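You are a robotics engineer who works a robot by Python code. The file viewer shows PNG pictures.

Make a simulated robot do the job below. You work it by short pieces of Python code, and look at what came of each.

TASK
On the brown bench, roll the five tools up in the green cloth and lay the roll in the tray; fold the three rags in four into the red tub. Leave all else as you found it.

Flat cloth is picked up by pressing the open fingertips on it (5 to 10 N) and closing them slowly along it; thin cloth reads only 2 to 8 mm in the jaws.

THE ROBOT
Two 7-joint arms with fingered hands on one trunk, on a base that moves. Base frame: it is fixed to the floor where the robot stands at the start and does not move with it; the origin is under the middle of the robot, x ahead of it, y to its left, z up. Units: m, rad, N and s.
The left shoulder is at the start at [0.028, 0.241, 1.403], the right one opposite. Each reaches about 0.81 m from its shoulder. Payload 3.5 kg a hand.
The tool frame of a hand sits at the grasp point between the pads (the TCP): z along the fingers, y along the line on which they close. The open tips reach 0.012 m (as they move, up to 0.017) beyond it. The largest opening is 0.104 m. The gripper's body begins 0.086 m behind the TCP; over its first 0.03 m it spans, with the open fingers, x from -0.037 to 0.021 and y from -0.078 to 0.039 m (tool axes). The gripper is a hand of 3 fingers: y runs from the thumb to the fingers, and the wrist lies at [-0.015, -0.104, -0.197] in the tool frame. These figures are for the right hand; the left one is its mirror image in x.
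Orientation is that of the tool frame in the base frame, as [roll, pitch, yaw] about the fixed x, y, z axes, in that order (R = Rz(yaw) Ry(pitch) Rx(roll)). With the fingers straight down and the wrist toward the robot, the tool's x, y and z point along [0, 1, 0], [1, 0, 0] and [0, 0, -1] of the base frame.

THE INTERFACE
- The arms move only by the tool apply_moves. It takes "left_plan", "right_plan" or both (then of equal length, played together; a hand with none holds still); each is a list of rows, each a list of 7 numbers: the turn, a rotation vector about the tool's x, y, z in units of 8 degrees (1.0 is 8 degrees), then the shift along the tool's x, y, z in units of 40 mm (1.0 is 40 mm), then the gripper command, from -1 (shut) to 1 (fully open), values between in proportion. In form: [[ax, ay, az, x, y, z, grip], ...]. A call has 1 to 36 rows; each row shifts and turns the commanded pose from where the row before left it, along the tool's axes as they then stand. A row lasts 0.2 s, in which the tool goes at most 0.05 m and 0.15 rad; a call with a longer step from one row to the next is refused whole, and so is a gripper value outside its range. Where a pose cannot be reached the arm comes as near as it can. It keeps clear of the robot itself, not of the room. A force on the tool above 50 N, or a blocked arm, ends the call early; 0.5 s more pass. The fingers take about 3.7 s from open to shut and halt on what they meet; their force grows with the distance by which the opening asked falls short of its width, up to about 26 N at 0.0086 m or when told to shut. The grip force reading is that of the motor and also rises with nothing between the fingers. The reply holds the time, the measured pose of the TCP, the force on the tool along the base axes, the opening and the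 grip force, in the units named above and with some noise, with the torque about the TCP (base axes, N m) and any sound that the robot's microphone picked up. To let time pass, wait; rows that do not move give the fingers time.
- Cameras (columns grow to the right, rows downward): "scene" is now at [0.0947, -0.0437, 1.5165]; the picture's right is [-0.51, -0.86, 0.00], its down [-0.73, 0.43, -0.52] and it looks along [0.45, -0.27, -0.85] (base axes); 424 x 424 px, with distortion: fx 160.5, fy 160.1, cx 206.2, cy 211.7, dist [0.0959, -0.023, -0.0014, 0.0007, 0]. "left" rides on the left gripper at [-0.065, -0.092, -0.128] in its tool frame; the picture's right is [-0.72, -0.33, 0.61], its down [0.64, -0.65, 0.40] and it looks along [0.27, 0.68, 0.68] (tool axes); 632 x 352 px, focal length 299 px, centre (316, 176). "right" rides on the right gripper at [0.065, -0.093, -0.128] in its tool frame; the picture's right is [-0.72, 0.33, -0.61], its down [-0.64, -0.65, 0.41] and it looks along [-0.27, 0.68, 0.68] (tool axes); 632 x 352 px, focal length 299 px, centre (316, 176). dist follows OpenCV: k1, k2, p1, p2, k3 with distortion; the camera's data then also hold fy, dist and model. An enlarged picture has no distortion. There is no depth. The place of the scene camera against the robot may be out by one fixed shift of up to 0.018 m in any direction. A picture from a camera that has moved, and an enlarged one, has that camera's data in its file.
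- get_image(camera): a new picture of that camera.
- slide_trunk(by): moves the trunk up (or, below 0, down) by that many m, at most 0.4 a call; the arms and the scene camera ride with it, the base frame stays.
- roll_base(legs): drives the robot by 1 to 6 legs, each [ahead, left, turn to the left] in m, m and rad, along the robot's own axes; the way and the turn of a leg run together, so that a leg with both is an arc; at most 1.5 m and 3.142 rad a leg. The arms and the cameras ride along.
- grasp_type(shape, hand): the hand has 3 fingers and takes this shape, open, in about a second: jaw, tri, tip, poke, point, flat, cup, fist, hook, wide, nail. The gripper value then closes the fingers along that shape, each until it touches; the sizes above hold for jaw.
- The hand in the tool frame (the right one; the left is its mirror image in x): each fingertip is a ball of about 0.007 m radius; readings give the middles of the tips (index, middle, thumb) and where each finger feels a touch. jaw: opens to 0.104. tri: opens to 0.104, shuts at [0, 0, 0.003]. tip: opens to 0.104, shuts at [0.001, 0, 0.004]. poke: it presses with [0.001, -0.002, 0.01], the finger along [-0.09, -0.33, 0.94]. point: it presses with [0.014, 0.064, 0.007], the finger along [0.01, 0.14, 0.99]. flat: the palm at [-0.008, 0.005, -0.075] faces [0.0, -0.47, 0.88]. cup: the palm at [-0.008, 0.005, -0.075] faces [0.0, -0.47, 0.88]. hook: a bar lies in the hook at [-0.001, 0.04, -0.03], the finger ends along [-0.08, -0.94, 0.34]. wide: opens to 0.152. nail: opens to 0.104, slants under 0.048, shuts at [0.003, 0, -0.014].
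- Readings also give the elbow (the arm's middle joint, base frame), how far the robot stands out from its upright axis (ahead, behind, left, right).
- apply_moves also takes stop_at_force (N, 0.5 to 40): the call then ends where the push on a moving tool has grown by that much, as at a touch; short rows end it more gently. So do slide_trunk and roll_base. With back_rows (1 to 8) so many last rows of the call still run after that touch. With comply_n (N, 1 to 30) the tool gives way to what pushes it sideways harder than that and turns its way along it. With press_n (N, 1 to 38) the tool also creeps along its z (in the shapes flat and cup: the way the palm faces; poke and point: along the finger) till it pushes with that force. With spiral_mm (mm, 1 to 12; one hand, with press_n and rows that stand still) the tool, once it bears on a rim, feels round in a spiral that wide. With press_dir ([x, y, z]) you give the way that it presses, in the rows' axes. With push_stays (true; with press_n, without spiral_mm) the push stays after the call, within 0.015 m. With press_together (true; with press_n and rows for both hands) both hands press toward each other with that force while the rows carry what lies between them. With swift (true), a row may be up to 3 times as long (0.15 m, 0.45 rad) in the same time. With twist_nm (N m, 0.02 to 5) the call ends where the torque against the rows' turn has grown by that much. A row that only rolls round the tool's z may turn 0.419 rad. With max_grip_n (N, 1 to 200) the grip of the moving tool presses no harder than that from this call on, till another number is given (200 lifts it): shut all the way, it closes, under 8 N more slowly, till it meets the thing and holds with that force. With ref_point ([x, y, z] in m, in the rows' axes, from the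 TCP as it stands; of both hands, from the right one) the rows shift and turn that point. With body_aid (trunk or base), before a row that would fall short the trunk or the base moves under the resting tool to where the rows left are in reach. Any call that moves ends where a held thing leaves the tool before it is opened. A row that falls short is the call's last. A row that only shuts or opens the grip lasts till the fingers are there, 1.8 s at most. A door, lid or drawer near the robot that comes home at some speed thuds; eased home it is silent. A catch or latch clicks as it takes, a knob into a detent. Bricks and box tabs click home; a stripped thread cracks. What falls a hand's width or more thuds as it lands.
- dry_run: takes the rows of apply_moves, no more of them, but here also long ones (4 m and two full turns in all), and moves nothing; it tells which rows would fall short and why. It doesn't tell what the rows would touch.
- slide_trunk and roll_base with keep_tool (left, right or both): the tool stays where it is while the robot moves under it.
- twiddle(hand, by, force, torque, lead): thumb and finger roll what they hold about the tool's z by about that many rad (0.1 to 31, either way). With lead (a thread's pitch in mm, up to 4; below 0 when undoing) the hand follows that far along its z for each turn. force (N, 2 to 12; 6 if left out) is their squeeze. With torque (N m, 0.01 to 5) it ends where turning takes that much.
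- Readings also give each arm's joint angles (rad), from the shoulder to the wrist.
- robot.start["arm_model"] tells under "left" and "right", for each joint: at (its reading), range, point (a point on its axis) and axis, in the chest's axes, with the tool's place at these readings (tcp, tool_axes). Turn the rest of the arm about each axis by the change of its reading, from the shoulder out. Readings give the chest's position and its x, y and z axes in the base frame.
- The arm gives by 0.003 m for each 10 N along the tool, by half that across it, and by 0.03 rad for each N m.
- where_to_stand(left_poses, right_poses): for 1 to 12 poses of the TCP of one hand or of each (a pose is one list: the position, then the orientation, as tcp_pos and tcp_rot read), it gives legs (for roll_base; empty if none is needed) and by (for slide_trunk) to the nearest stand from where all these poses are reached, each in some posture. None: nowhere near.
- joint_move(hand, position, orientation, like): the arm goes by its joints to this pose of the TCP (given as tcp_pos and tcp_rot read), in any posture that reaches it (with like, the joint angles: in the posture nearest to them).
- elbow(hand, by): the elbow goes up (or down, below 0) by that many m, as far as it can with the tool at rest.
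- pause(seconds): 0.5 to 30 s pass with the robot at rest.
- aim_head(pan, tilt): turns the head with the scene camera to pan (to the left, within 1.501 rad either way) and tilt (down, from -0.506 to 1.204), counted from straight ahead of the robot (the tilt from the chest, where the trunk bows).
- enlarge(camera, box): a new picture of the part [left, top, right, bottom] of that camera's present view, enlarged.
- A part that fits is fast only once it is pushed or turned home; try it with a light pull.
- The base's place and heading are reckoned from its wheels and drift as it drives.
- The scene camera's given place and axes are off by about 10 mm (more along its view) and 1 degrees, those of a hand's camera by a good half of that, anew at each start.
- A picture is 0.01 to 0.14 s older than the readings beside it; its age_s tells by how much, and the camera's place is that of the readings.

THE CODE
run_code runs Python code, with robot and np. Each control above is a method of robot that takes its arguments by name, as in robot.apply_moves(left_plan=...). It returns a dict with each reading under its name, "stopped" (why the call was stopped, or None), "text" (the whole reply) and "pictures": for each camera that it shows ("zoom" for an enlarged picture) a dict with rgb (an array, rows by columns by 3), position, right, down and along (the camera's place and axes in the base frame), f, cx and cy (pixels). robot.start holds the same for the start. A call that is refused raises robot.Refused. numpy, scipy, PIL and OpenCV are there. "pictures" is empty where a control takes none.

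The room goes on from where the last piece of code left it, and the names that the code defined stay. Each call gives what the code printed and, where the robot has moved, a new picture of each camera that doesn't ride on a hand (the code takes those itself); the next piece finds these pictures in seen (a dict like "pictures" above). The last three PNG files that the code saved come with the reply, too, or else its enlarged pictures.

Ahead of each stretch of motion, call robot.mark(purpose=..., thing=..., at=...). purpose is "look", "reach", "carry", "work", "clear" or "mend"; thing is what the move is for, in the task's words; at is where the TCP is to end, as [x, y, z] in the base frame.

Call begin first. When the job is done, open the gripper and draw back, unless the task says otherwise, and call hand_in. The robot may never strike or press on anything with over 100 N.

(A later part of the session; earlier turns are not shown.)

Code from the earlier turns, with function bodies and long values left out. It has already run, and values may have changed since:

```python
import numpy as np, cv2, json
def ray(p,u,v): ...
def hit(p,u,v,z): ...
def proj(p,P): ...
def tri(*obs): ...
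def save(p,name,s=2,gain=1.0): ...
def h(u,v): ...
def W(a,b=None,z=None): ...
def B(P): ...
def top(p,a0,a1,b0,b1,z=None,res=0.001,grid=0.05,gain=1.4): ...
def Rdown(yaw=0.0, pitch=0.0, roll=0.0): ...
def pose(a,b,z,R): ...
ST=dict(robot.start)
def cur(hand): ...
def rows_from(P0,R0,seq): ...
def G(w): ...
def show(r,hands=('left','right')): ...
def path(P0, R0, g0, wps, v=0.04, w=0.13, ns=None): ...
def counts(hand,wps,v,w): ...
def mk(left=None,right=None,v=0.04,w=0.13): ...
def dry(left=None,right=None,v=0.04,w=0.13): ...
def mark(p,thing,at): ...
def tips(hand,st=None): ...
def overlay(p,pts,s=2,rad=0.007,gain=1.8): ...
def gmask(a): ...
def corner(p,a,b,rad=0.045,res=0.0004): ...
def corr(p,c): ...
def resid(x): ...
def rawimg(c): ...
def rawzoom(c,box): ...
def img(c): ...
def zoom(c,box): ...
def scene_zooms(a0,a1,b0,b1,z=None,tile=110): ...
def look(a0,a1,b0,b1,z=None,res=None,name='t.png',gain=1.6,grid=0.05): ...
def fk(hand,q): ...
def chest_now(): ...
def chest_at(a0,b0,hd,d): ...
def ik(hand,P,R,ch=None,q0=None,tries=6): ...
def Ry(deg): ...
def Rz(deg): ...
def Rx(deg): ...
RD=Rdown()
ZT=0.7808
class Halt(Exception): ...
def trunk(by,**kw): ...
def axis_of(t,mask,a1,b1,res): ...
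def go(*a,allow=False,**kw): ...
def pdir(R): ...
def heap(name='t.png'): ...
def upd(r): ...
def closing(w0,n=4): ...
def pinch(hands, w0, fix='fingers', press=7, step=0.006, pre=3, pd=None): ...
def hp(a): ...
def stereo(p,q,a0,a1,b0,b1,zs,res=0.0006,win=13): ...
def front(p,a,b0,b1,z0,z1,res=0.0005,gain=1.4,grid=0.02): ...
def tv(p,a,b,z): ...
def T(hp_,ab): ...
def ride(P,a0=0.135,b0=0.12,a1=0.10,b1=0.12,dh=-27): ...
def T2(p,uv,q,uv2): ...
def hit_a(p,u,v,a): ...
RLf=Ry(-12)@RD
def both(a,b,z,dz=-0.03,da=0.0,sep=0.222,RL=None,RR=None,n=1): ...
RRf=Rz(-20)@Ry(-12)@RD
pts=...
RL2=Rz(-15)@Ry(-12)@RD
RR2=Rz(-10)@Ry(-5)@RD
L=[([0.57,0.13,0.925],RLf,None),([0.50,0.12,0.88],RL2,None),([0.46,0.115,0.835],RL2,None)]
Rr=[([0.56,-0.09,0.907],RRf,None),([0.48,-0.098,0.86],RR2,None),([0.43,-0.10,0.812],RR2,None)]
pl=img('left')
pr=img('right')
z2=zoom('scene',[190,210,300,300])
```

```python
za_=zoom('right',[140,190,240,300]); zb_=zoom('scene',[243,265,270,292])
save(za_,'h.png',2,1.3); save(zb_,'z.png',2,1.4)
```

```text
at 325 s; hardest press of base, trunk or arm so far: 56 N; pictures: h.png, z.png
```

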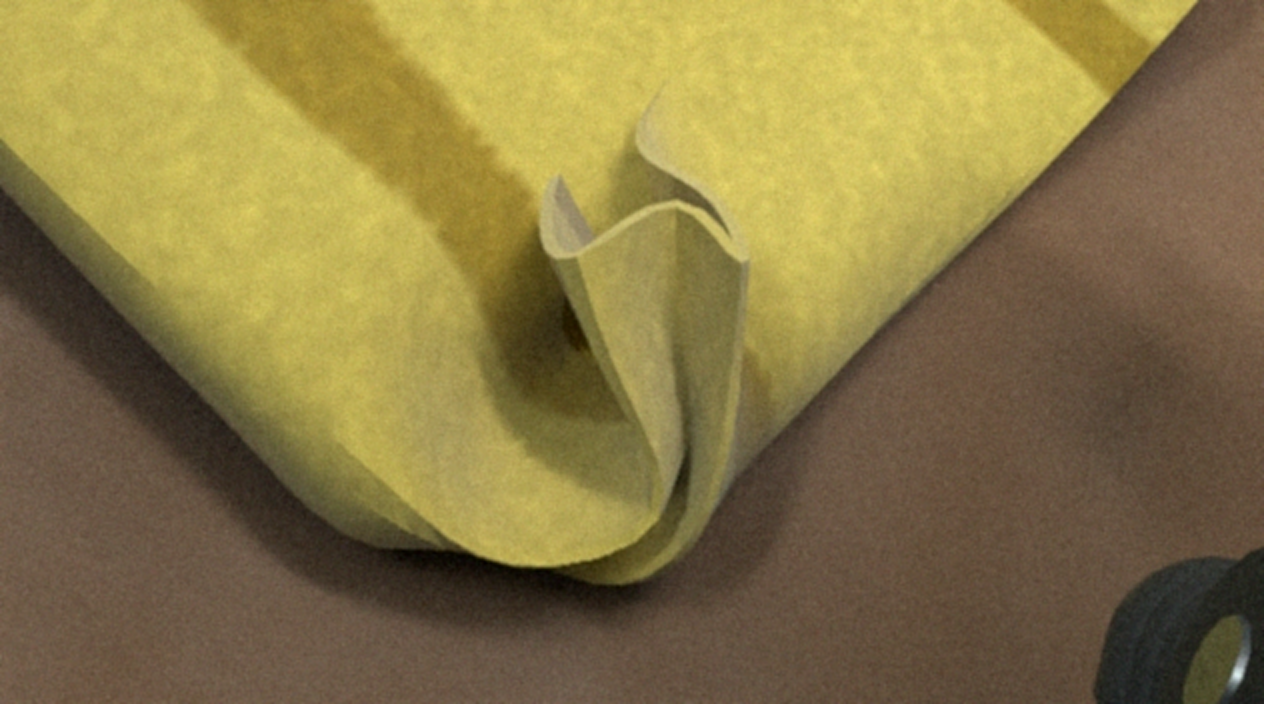

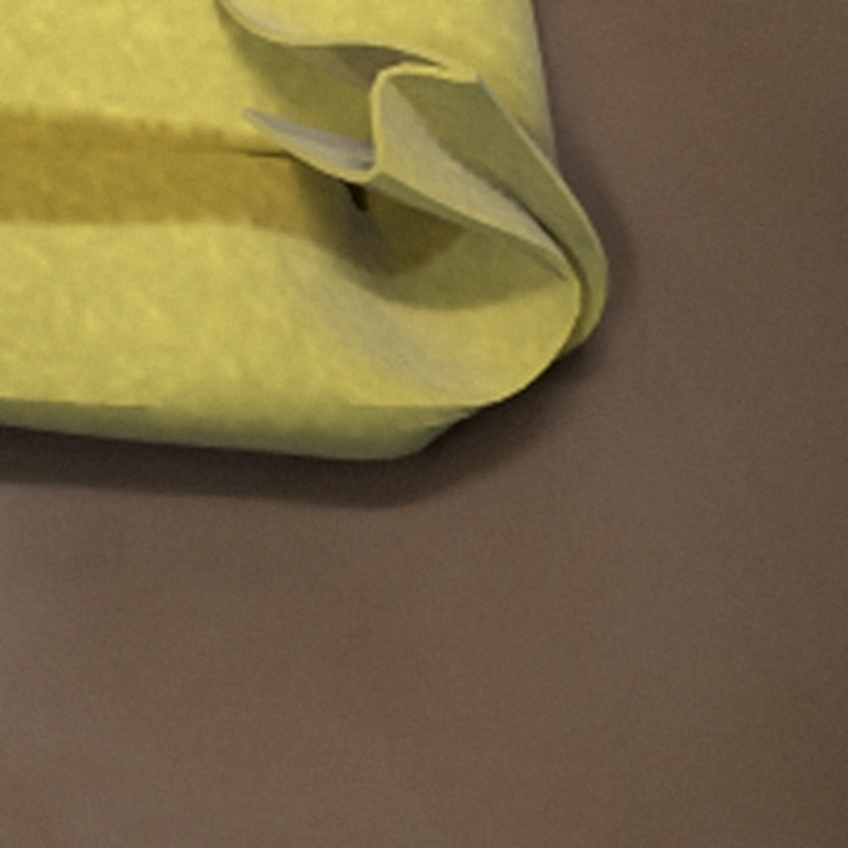

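```python
for nm,a,b in [('c1',(558,178),(248,112)),('k1',(565,256),(375,177)),('k2',(676,204),(385,70)),('k3',(746,260),(476,76)),('k4',(640,145),(225,5)),('apex',(655,520),(578,290)),('hem',(578,340),(362,205))]:
    print(nm,T2(za_,a,zb_,b))
print(B(za_['position']),B(zb_['position']))
```

```text
c1 (array([ 0.4258, -0.0673,  0.7906]), 0.0007)
k1 (array([ 0.411 , -0.0718,  0.8124]), 0.0008)
k2 (array([ 0.4225, -0.0771,  0.8095]), 0.0011)
k3 (array([ 0.4194, -0.0848,  0.8148]), 0.0008)
k4 (array([ 0.4417, -0.0726,  0.7753]), 0.0015)
apex (array([ 0.4001, -0.0937,  0.8008]), 0.0006)
hem (array([ 0.4165, -0.0796,  0.7826]), 0.0007)
[ 0.3388 -0.0627  0.9896] [0.2601 0.1145 1.3638]
at 325 s; hardest press of base, trunk or arm so far: 56 N; pictures: none, as the robot has not moved
```

```python
mark('mend','yellow rag',[0.56,0.05,1.16])
L=[([0.50,0.10,0.98],Rz(-10)@Ry(-10)@RD,None),([0.56,0.05,1.16],Rz(-10)@Ry(-18)@RD,None)]
if dry(L,None,v=0.035): go(L,None,v=0.035,allow=True)
pl=img('left');pr=img('right'); z2=zoom('scene',[160,120,300,260])
save(np.vstack([pl['rgb'],pr['rgb']]),'h.png',1.5,1.5); save(z2,'z.png',2,1.8)
```

```text
n 11 every row is in reach
left P [0.5599 0.0494 1.1598] z [ 0.31 -0.06 -0.95] y [ 0.94 -0.17  0.31] w 0.0 gf 26.3 F [0.1 0.3 0.1] elb [0.477 0.362 1.302]
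t 328.0 chest [0.134  0.1166 1.2423]
at 329 s; hardest press of base, trunk or arm so far: 56 N; pictures: scene, h.png, z.png
```

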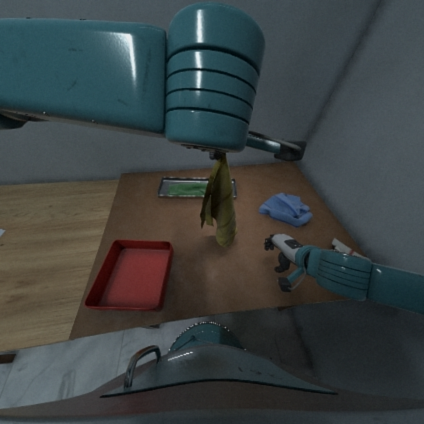

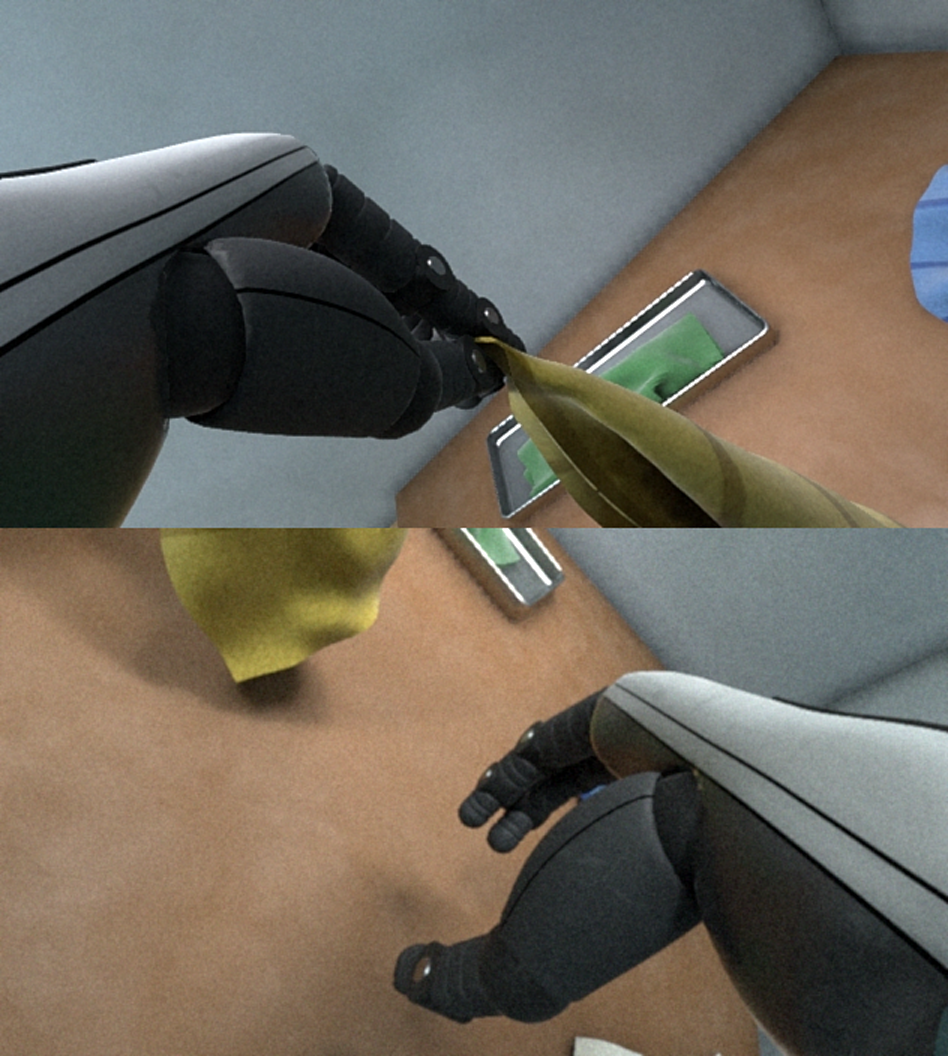

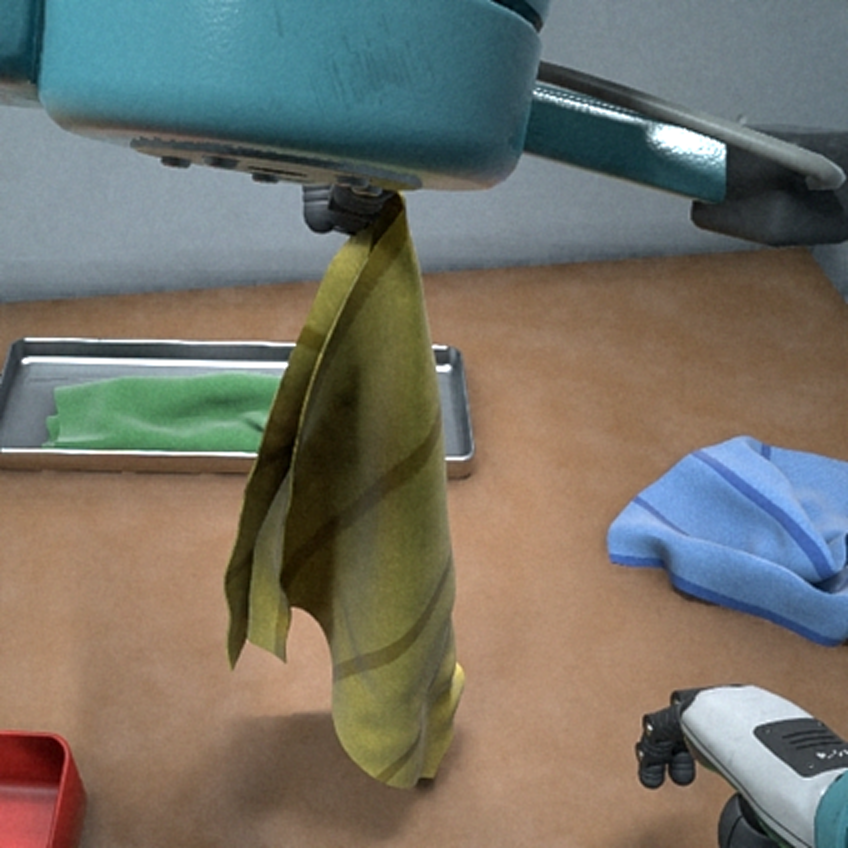

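```python
z1=zoom('scene',[190,150,240,200]); z2=zoom('scene',[188,195,233,240])
save(np.hstack([z1['rgb'],z2['rgb']]),'z.png',2,2.3)
z3=zoom('left',[300,200,632,352]); save(z3,'h.png',2,2.0)
for z in (0.86,0.88,0.90,0.92): 
    o=zoom if False else None
```

```text
at 332 s; hardest press of base, trunk or arm so far: 56 N; pictures: z.png, h.png
```

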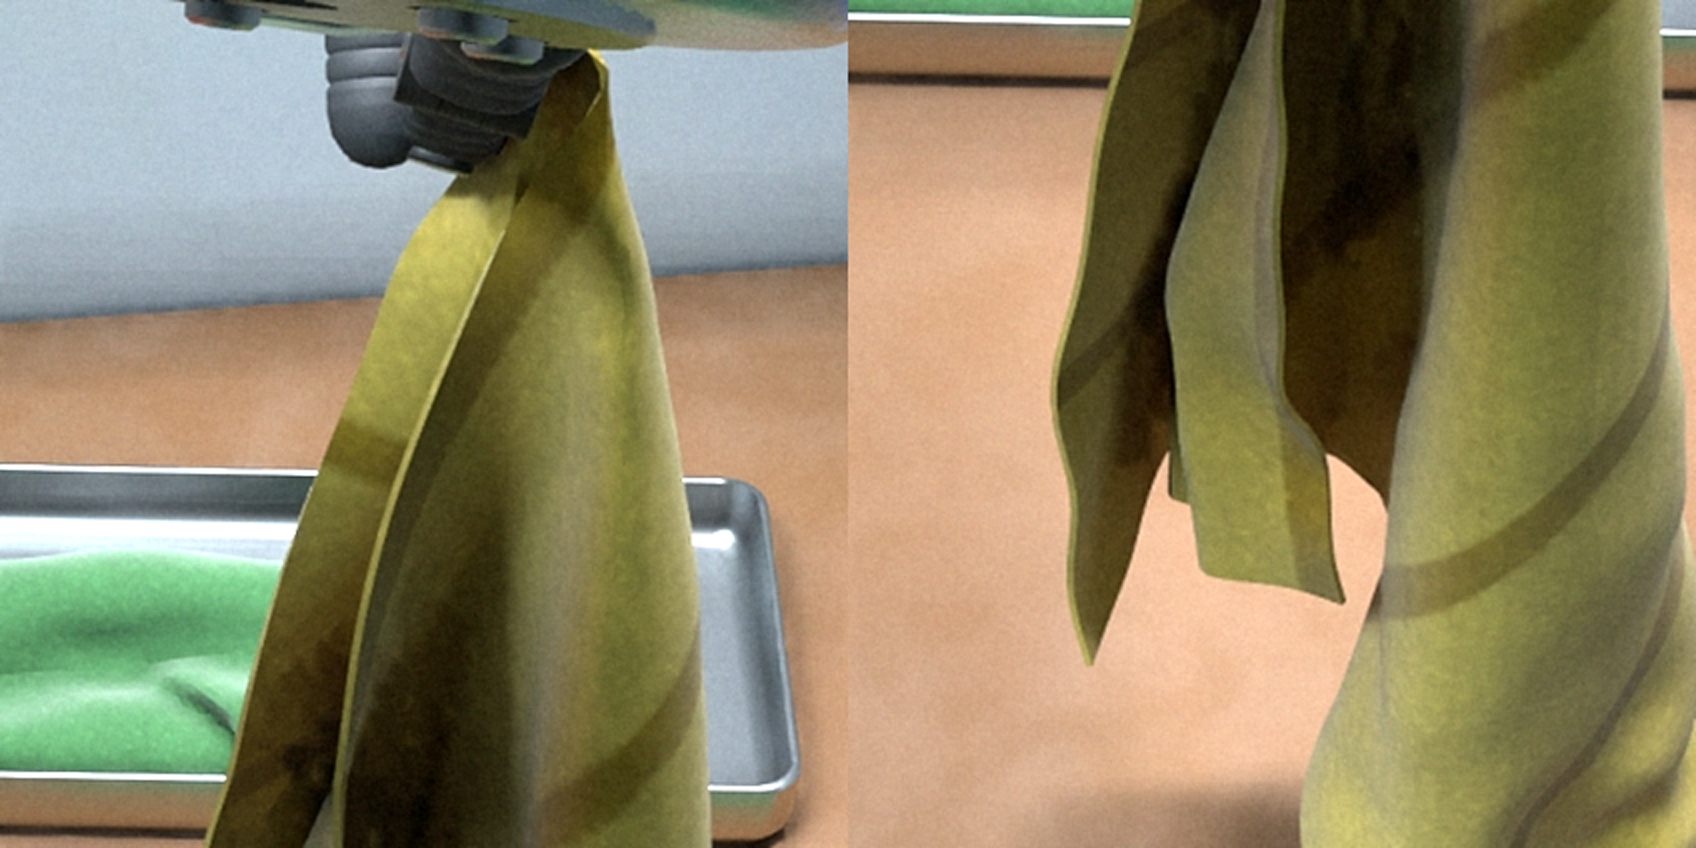

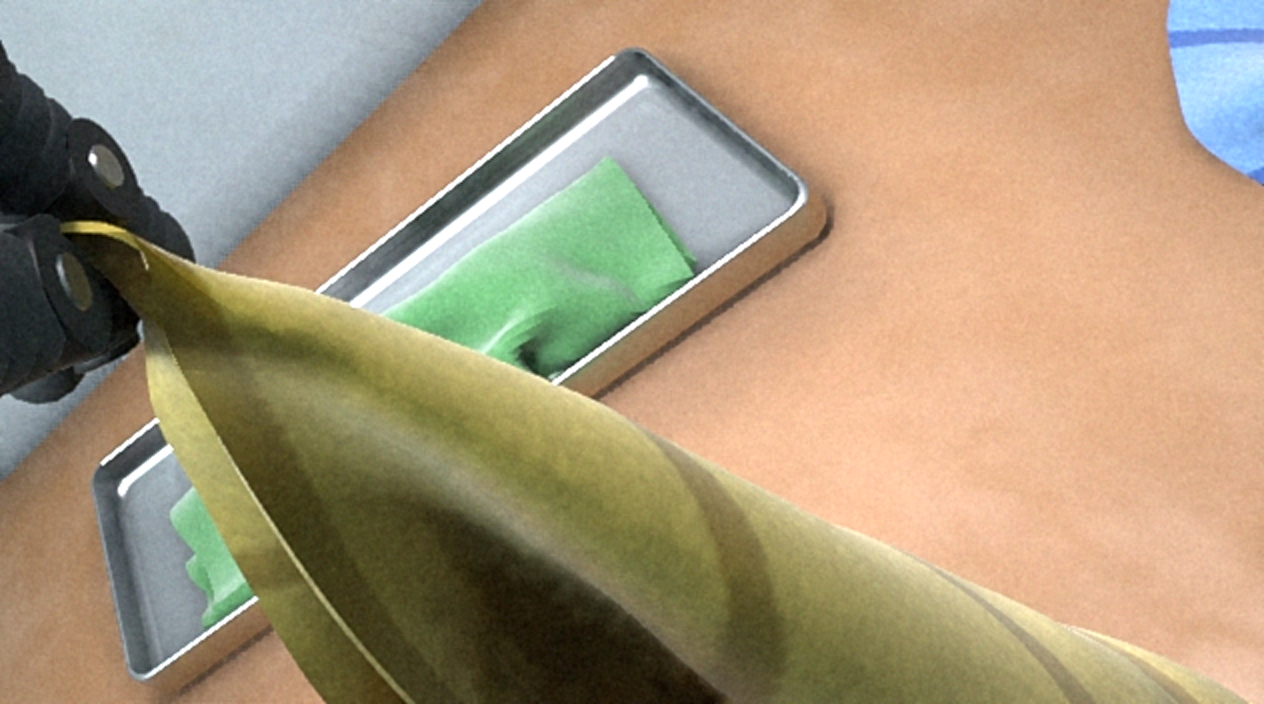

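```python
def onsphere(p,u,v,C,rad):
    o,d=ray(p,u,v);o=B(o);d=B(d);m=o-C;bq=m@d;disc=bq*bq-(m@m-rad*rad)
    return [(o+d*(-bq+s*np.sqrt(max(disc,0)))).round(3) for s in (1,)]
PL=cur('left')[0]
for rad in (0.26,0.27,0.28):
    print(rad,'c1',onsphere(z2,247.5,301,PL,rad),'c3',onsphere(z2,121,332,PL,rad))
pr=img('right'); s=img('scene'); z4=zoom('scene',[190,195,250,255])
save(z4,'z.png',2,2.0)
save(top([s,z4],0.40,0.70,-0.12,0.18,res=0.0004),'t.png',1)
save(pr,'h.png',2,1.5)
```

```text
0.26 c1 [array([0.542, 0.047, 0.9  ])] c3 [array([0.532, 0.094, 0.905])]
0.27 c1 [array([0.548, 0.045, 0.89 ])] c3 [array([0.539, 0.093, 0.894])]
0.28 c1 [array([0.555, 0.044, 0.88 ])] c3 [array([0.545, 0.093, 0.884])]
at 332 s; hardest press of base, trunk or arm so far: 56 N; pictures: z.png, t.png, h.png
```

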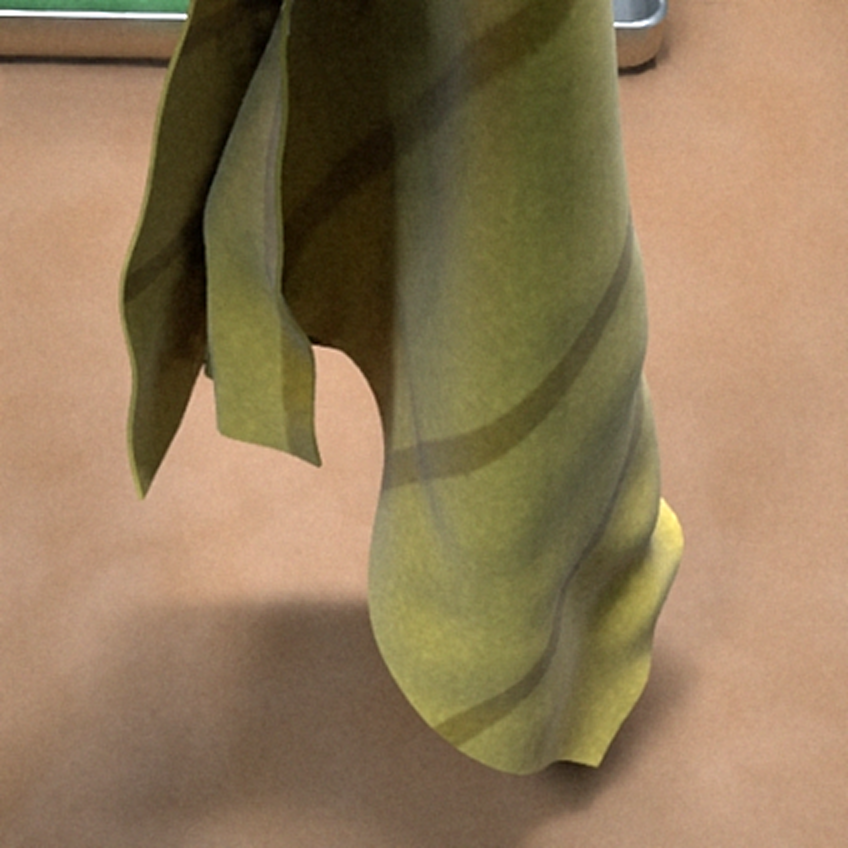

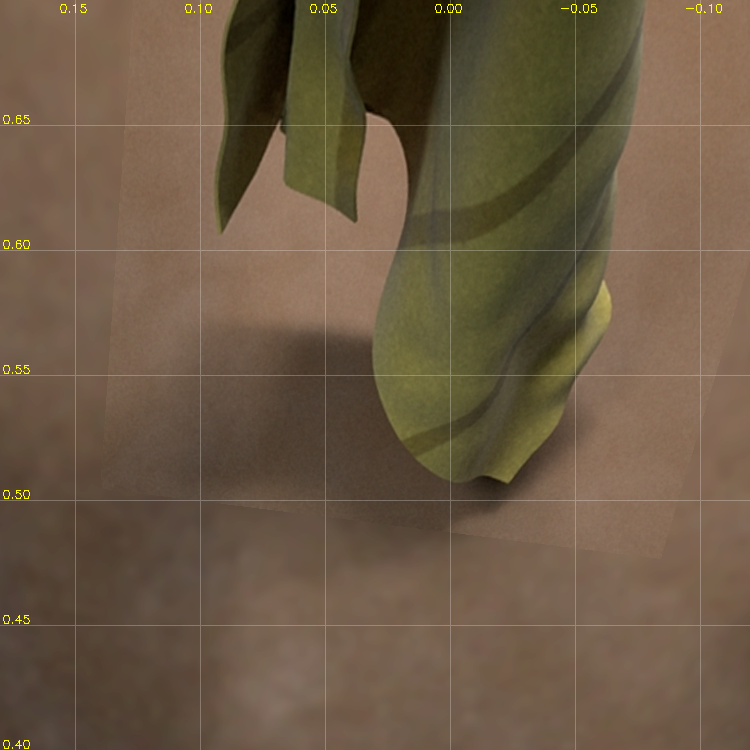

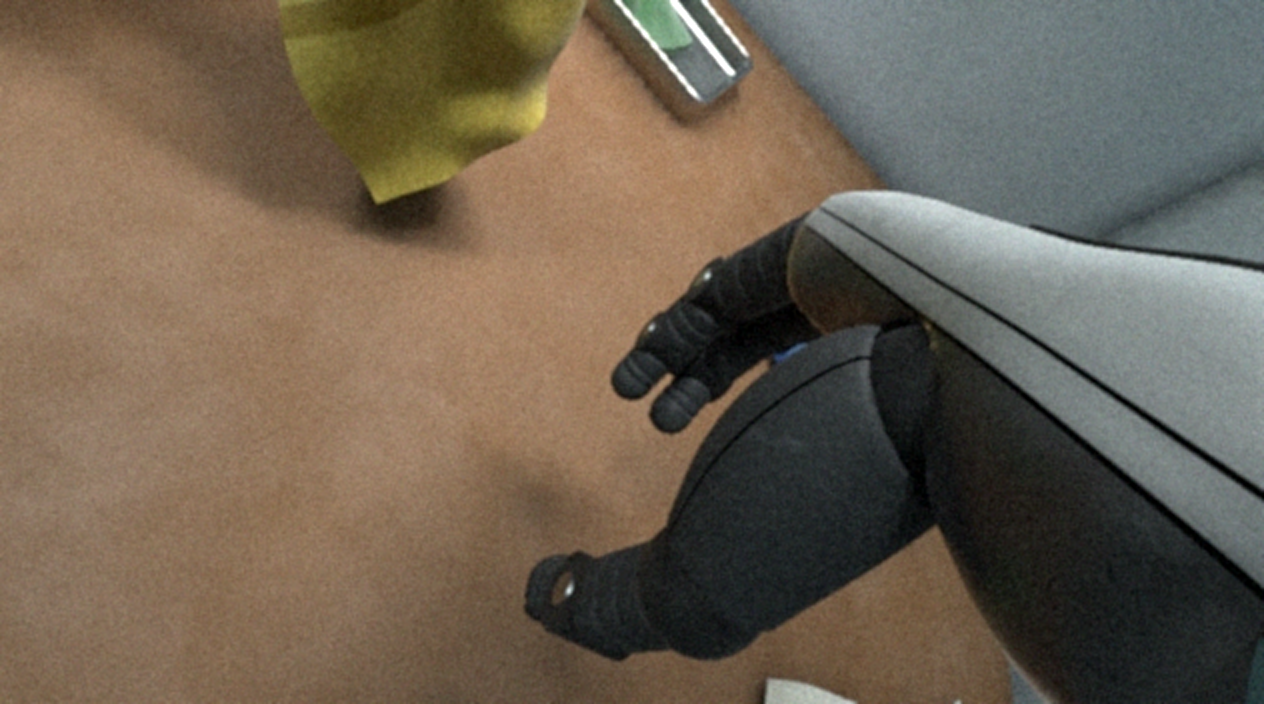

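```python
RR=Rz(-62)@Rx(75)@RD
Pp=np.array([0.548,0.05,0.90])-0.075*RR[:,2]; print(Pp,ik('right',Pp,RR))
mark('reach','yellow rag',Pp)
wp=[([0.44,-0.05,0.90],Rz(-35)@Rx(40)@RD,G(0.028)),(Pp,RR,None)]
if dry(None,wp,v=0.03): go(None,wp,v=0.03)
pr=img('right'); z2=zoom('scene',[185,195,245,255])
save(pr,'h.png',2,1.6); save(z2,'z.png',2,2.0)
```

```text
[0.484  0.016  0.9194] (np.float64(0.0), array([ 0.21,  0.47, -1.26,  2.07, -1.1 , -1.39,  2.86]), array([ 0.153, -0.24 ,  0.962]), array([0.316, 0.008, 0.945]))
n 14 every row is in reach
right P [0.484  0.0156 0.9195] z [ 0.85  0.46 -0.26] y [ 0.47 -0.88 -0.  ] w 0.0277 gf 0.1 F [-1.6  2.6 -0.8] elb [ 0.119 -0.224  0.953]
t 335.4 chest [0.1342 0.1162 1.2413]
at 336 s; hardest press of base, trunk or arm so far: 56 N; pictures: scene, h.png, z.png
```

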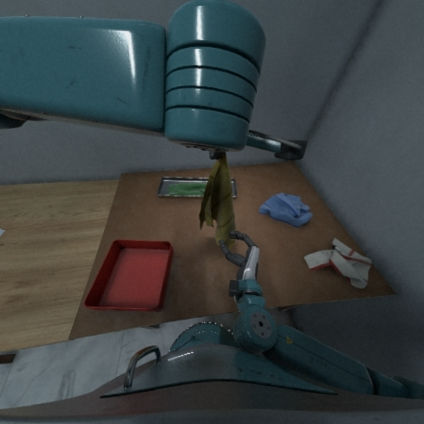

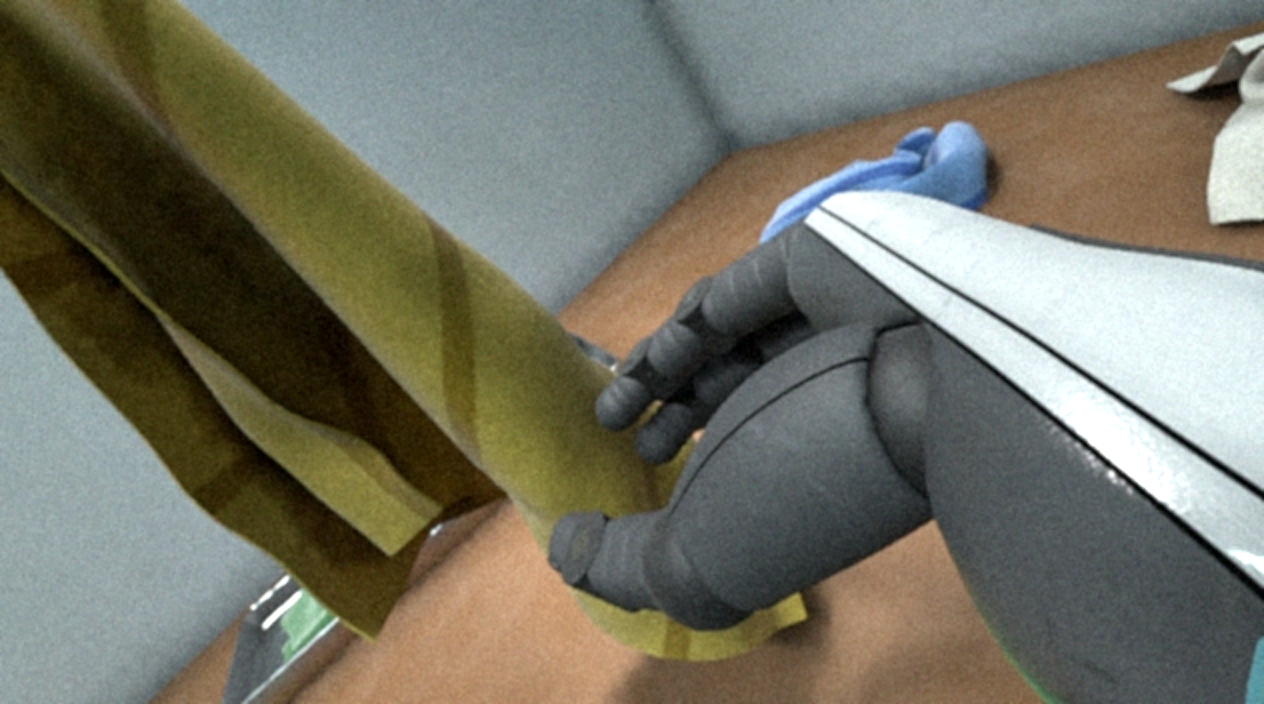

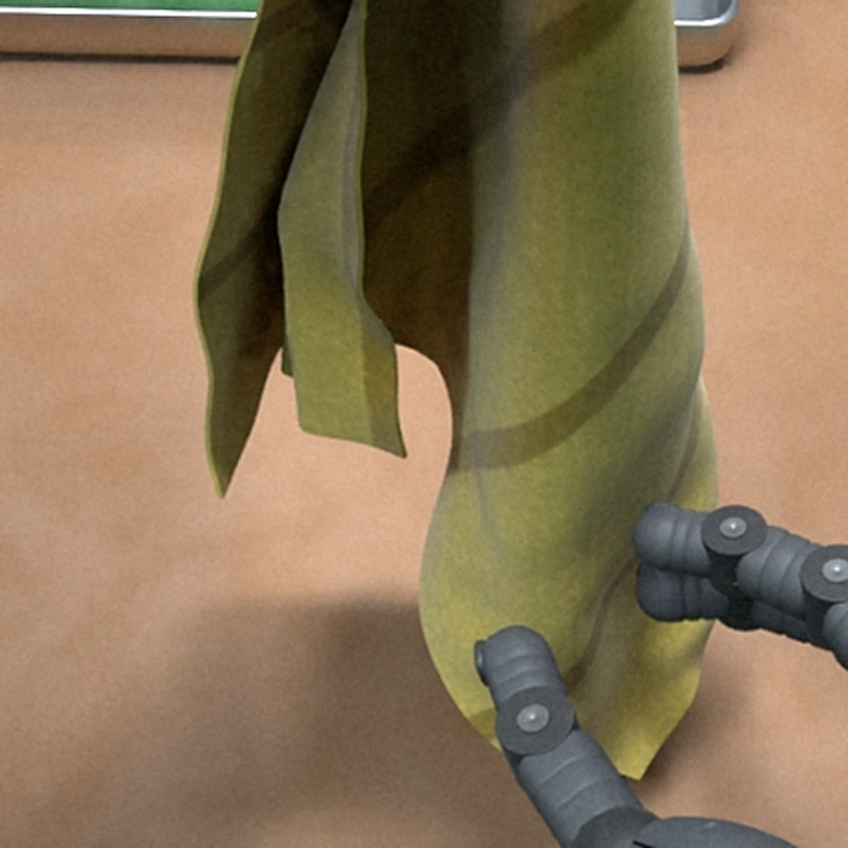

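```python
zr=zoom('right',[130,190,270,330]); save(zr,'h.png',2,1.9)
print('c1',T2(pr,(443,510),z2,(405,458)))
print('left end',T2(pr,(392,556),z2,(301,430)))
print('c3',T2(pr,(374,640),z2,(222,497)))
print('hem kink',T2(pr,(378,450),z2,(395,340)))
print('c2',T2(pr,(806,617),z2,(641,780)))
print('stripe',T2(pr,(470,455),z2,(452,452)))
print(ST['right_joint angles'])
```

```text
c1 (array([0.5206, 0.0554, 0.9331]), 0.001)
left end (array([0.5338, 0.0764, 0.9283]), 0.0006)
c3 (array([0.5251, 0.0954, 0.9172]), 0.0005)
hem kink (array([0.5372, 0.056 , 0.9552]), 0.0011)
c2 (array([ 0.4957, -0.0077,  0.7996]), 0.0029)
stripe (array([0.5174, 0.0423, 0.9401]), 0.0025)
[0.07, 0.419, -1.105, 2.077, -1.152, -1.251, 2.786]
at 336 s; hardest press of base, trunk or arm so far: 56 N; pictures: h.png
```

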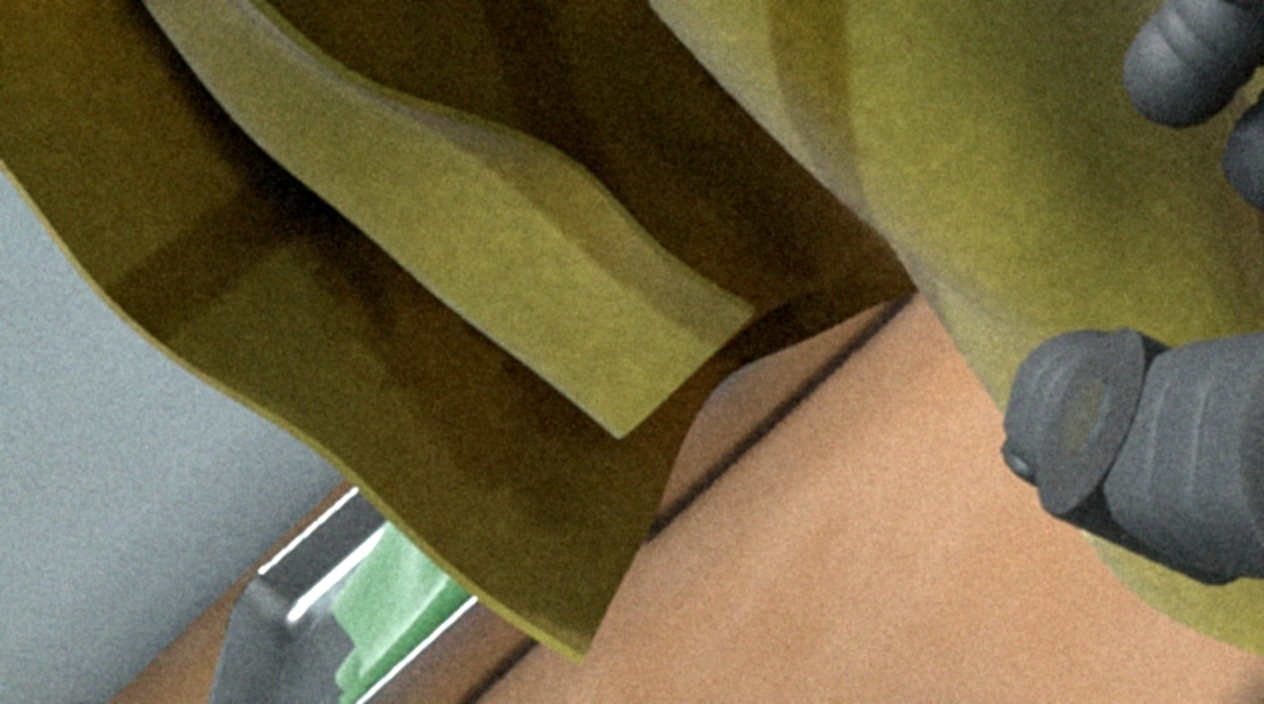

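```python
RR=Rz(-60)@Rx(72)@RD
Pg=np.array([0.532,0.066,0.942])
mark('reach','yellow rag',Pg)
wp=[(Pg-0.035*RR[:,2]-0.003*RR[:,1],RR,G(0.02)),(Pg,RR,None,3)]
if dry(None,wp,v=0.025): go(None,wp,v=0.025)
zr=zoom('right',[210,160,370,320]); z2=zoom('scene',[190,200,235,245])
save(zr,'h.png',2,1.9); save(z2,'z.png',2,2.0)
```

```text
n 6 every row is in reach
right P [0.5312 0.0649 0.9401] z [ 0.83  0.47 -0.31] y [ 0.5  -0.87  0.  ] w 0.0201 gf 0.0 F [-1.5  1.7 -0.7] elb [ 0.165 -0.174  0.942]
t 337.7 chest [0.1342 0.1163 1.2409]
at 338 s; hardest press of base, trunk or arm so far: 56 N; pictures: scene, h.png, z.png
```

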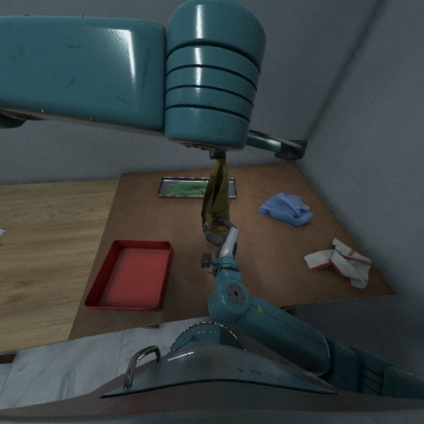

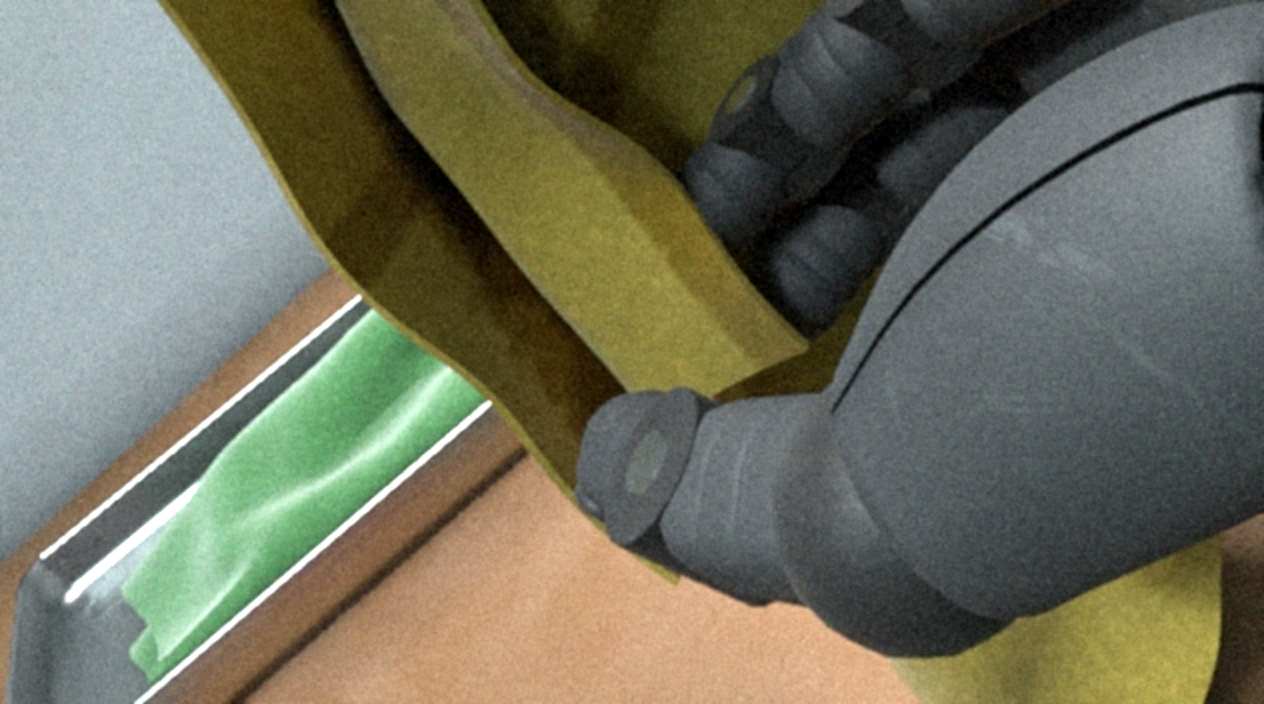

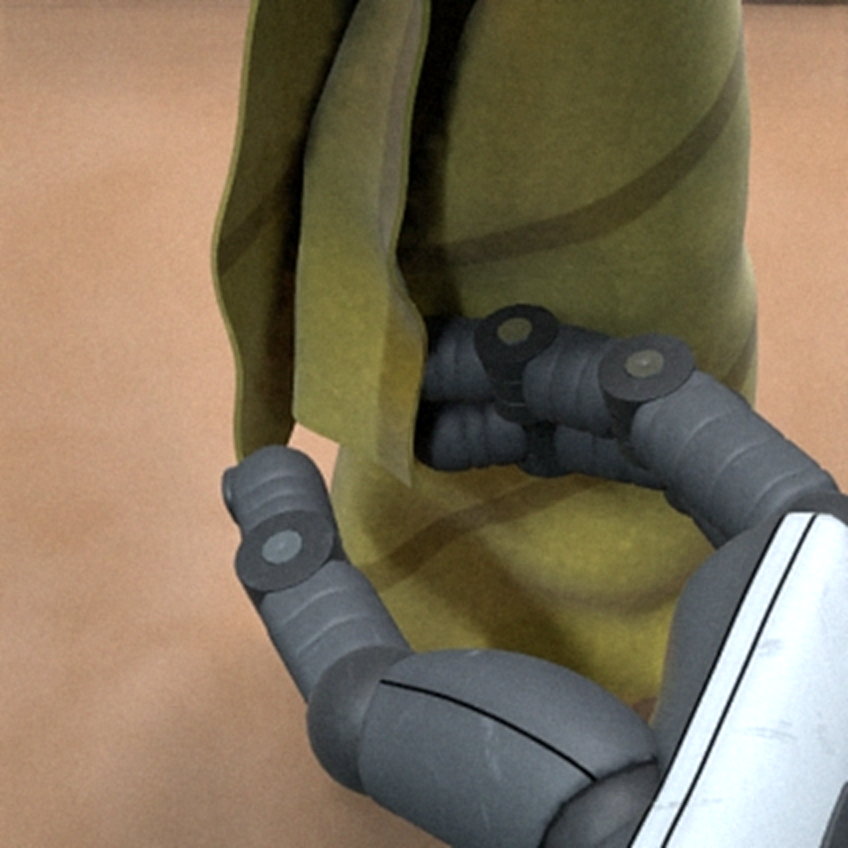

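```python
c1=T2(zr,(808,348),z2,(411,486));print(c1,T2(zr,(672,180),z2,(420,320)))
P,R=cur('right'); print('c1 in tool',(R.T@(c1[0]-P)).round(4))
go(None,[(P+[0.002,0.001,0.003],None,G(0.012),1),(None,None,-1,2)],max_grip_n=200,allow=True)
print(ST['right_touch'])
zr=zoom('right',[210,160,370,320]); z2=zoom('scene',[190,200,235,245])
save(zr,'h.png',2,1.9); save(z2,'z.png',2,2.0)
```

```text
(array([0.5294, 0.0581, 0.9294]), 0.0004) (array([0.5478, 0.0545, 0.9514]), 0.0006)
c1 in tool [-0.0117  0.0049 -0.0015]
right P [0.5331 0.0657 0.943 ] z [ 0.83  0.47 -0.31] y [ 0.5  -0.87  0.  ] w 0.0 gf 25.8 F [-1.9  2.2 -0.6] elb [ 0.166 -0.172  0.942]
t 340.7 chest [0.1343 0.1163 1.2409]
[[0.0062, 0.0055, 0.0014], None, [-0.0002, -0.0047, -0.0026]]
at 341 s; hardest press of base, trunk or arm so far: 56 N; pictures: scene, h.png, z.png
```

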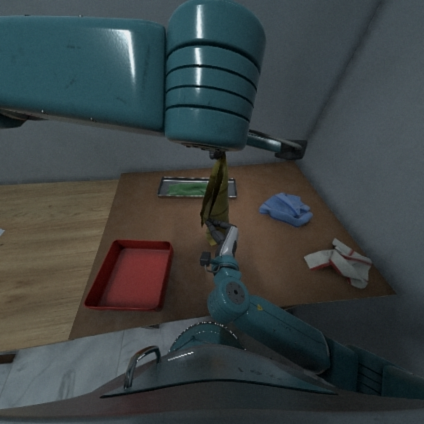

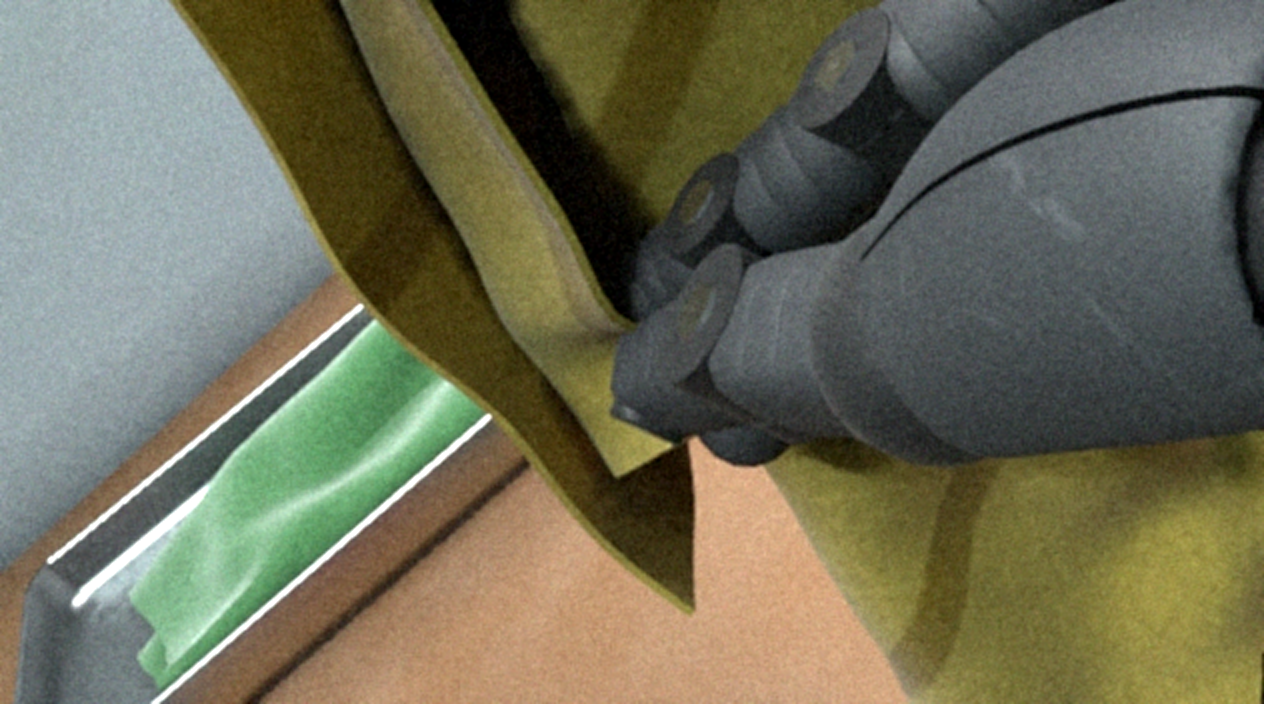

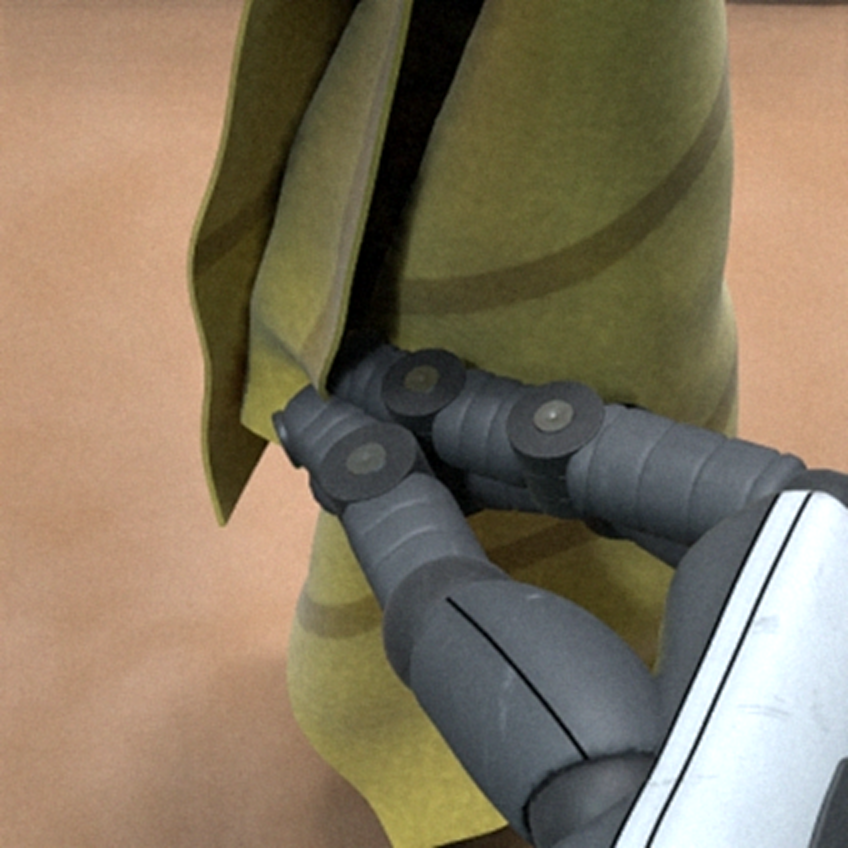

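```python
RLf=Rz(-5)@Ry(-12)@RD; RRf=Rz(5)@Ry(-12)@RD
L=[([0.555,0.08,1.15],Rz(-10)@Ry(-16)@RD,None),([0.55,0.11,1.12],Rz(-8)@Ry(-14)@RD,None),([0.545,0.125,1.09],RLf,None)]
Rr=[([0.505,-0.02,0.975],Rz(-38)@Rx(55)@RD,None),([0.53,-0.09,1.04],Rz(-12)@Rx(22)@Ry(-6)@RD,None),([0.545,-0.107,1.09],RRf,None)]
print([np.linalg.norm(np.array(a[0])-b[0]) for a,b in zip(L,Rr)])
mark('work','yellow rag',Rr[-1][0])
if dry(L,Rr,v=0.03): go(L,Rr,v=0.03,allow=True)
pl=img('left');pr=img('right'); z2=zoom('scene',[150,130,310,290])
save(np.vstack([pl['rgb'],pr['rgb']]),'h.png',1.5,1.5); save(z2,'z.png',2,1.8)
```

```text
[np.float64(0.20766559657295183), np.float64(0.2163330765278394), np.float64(0.23199999999999998)]
n 14 every row is in reach
left P [0.5449 0.126  1.0906] z [ 0.21 -0.01 -0.98] y [ 0.97 -0.09  0.21] w 0.0 gf 26.4 F [ 0.4 -0.1  0.8] elb [0.476 0.422 1.263]
right P [ 0.5459 -0.1063  1.0904] z [ 0.21  0.01 -0.98] y [0.97 0.09 0.21] w 0.0 gf 26.1 F [-1.2  0.5 -0.2] elb [ 0.29  -0.367  1.161]
t 344.6 chest [0.1344 0.1165 1.2408]
at 345 s; hardest press of base, trunk or arm so far: 56 N; pictures: scene, h.png, z.png
```

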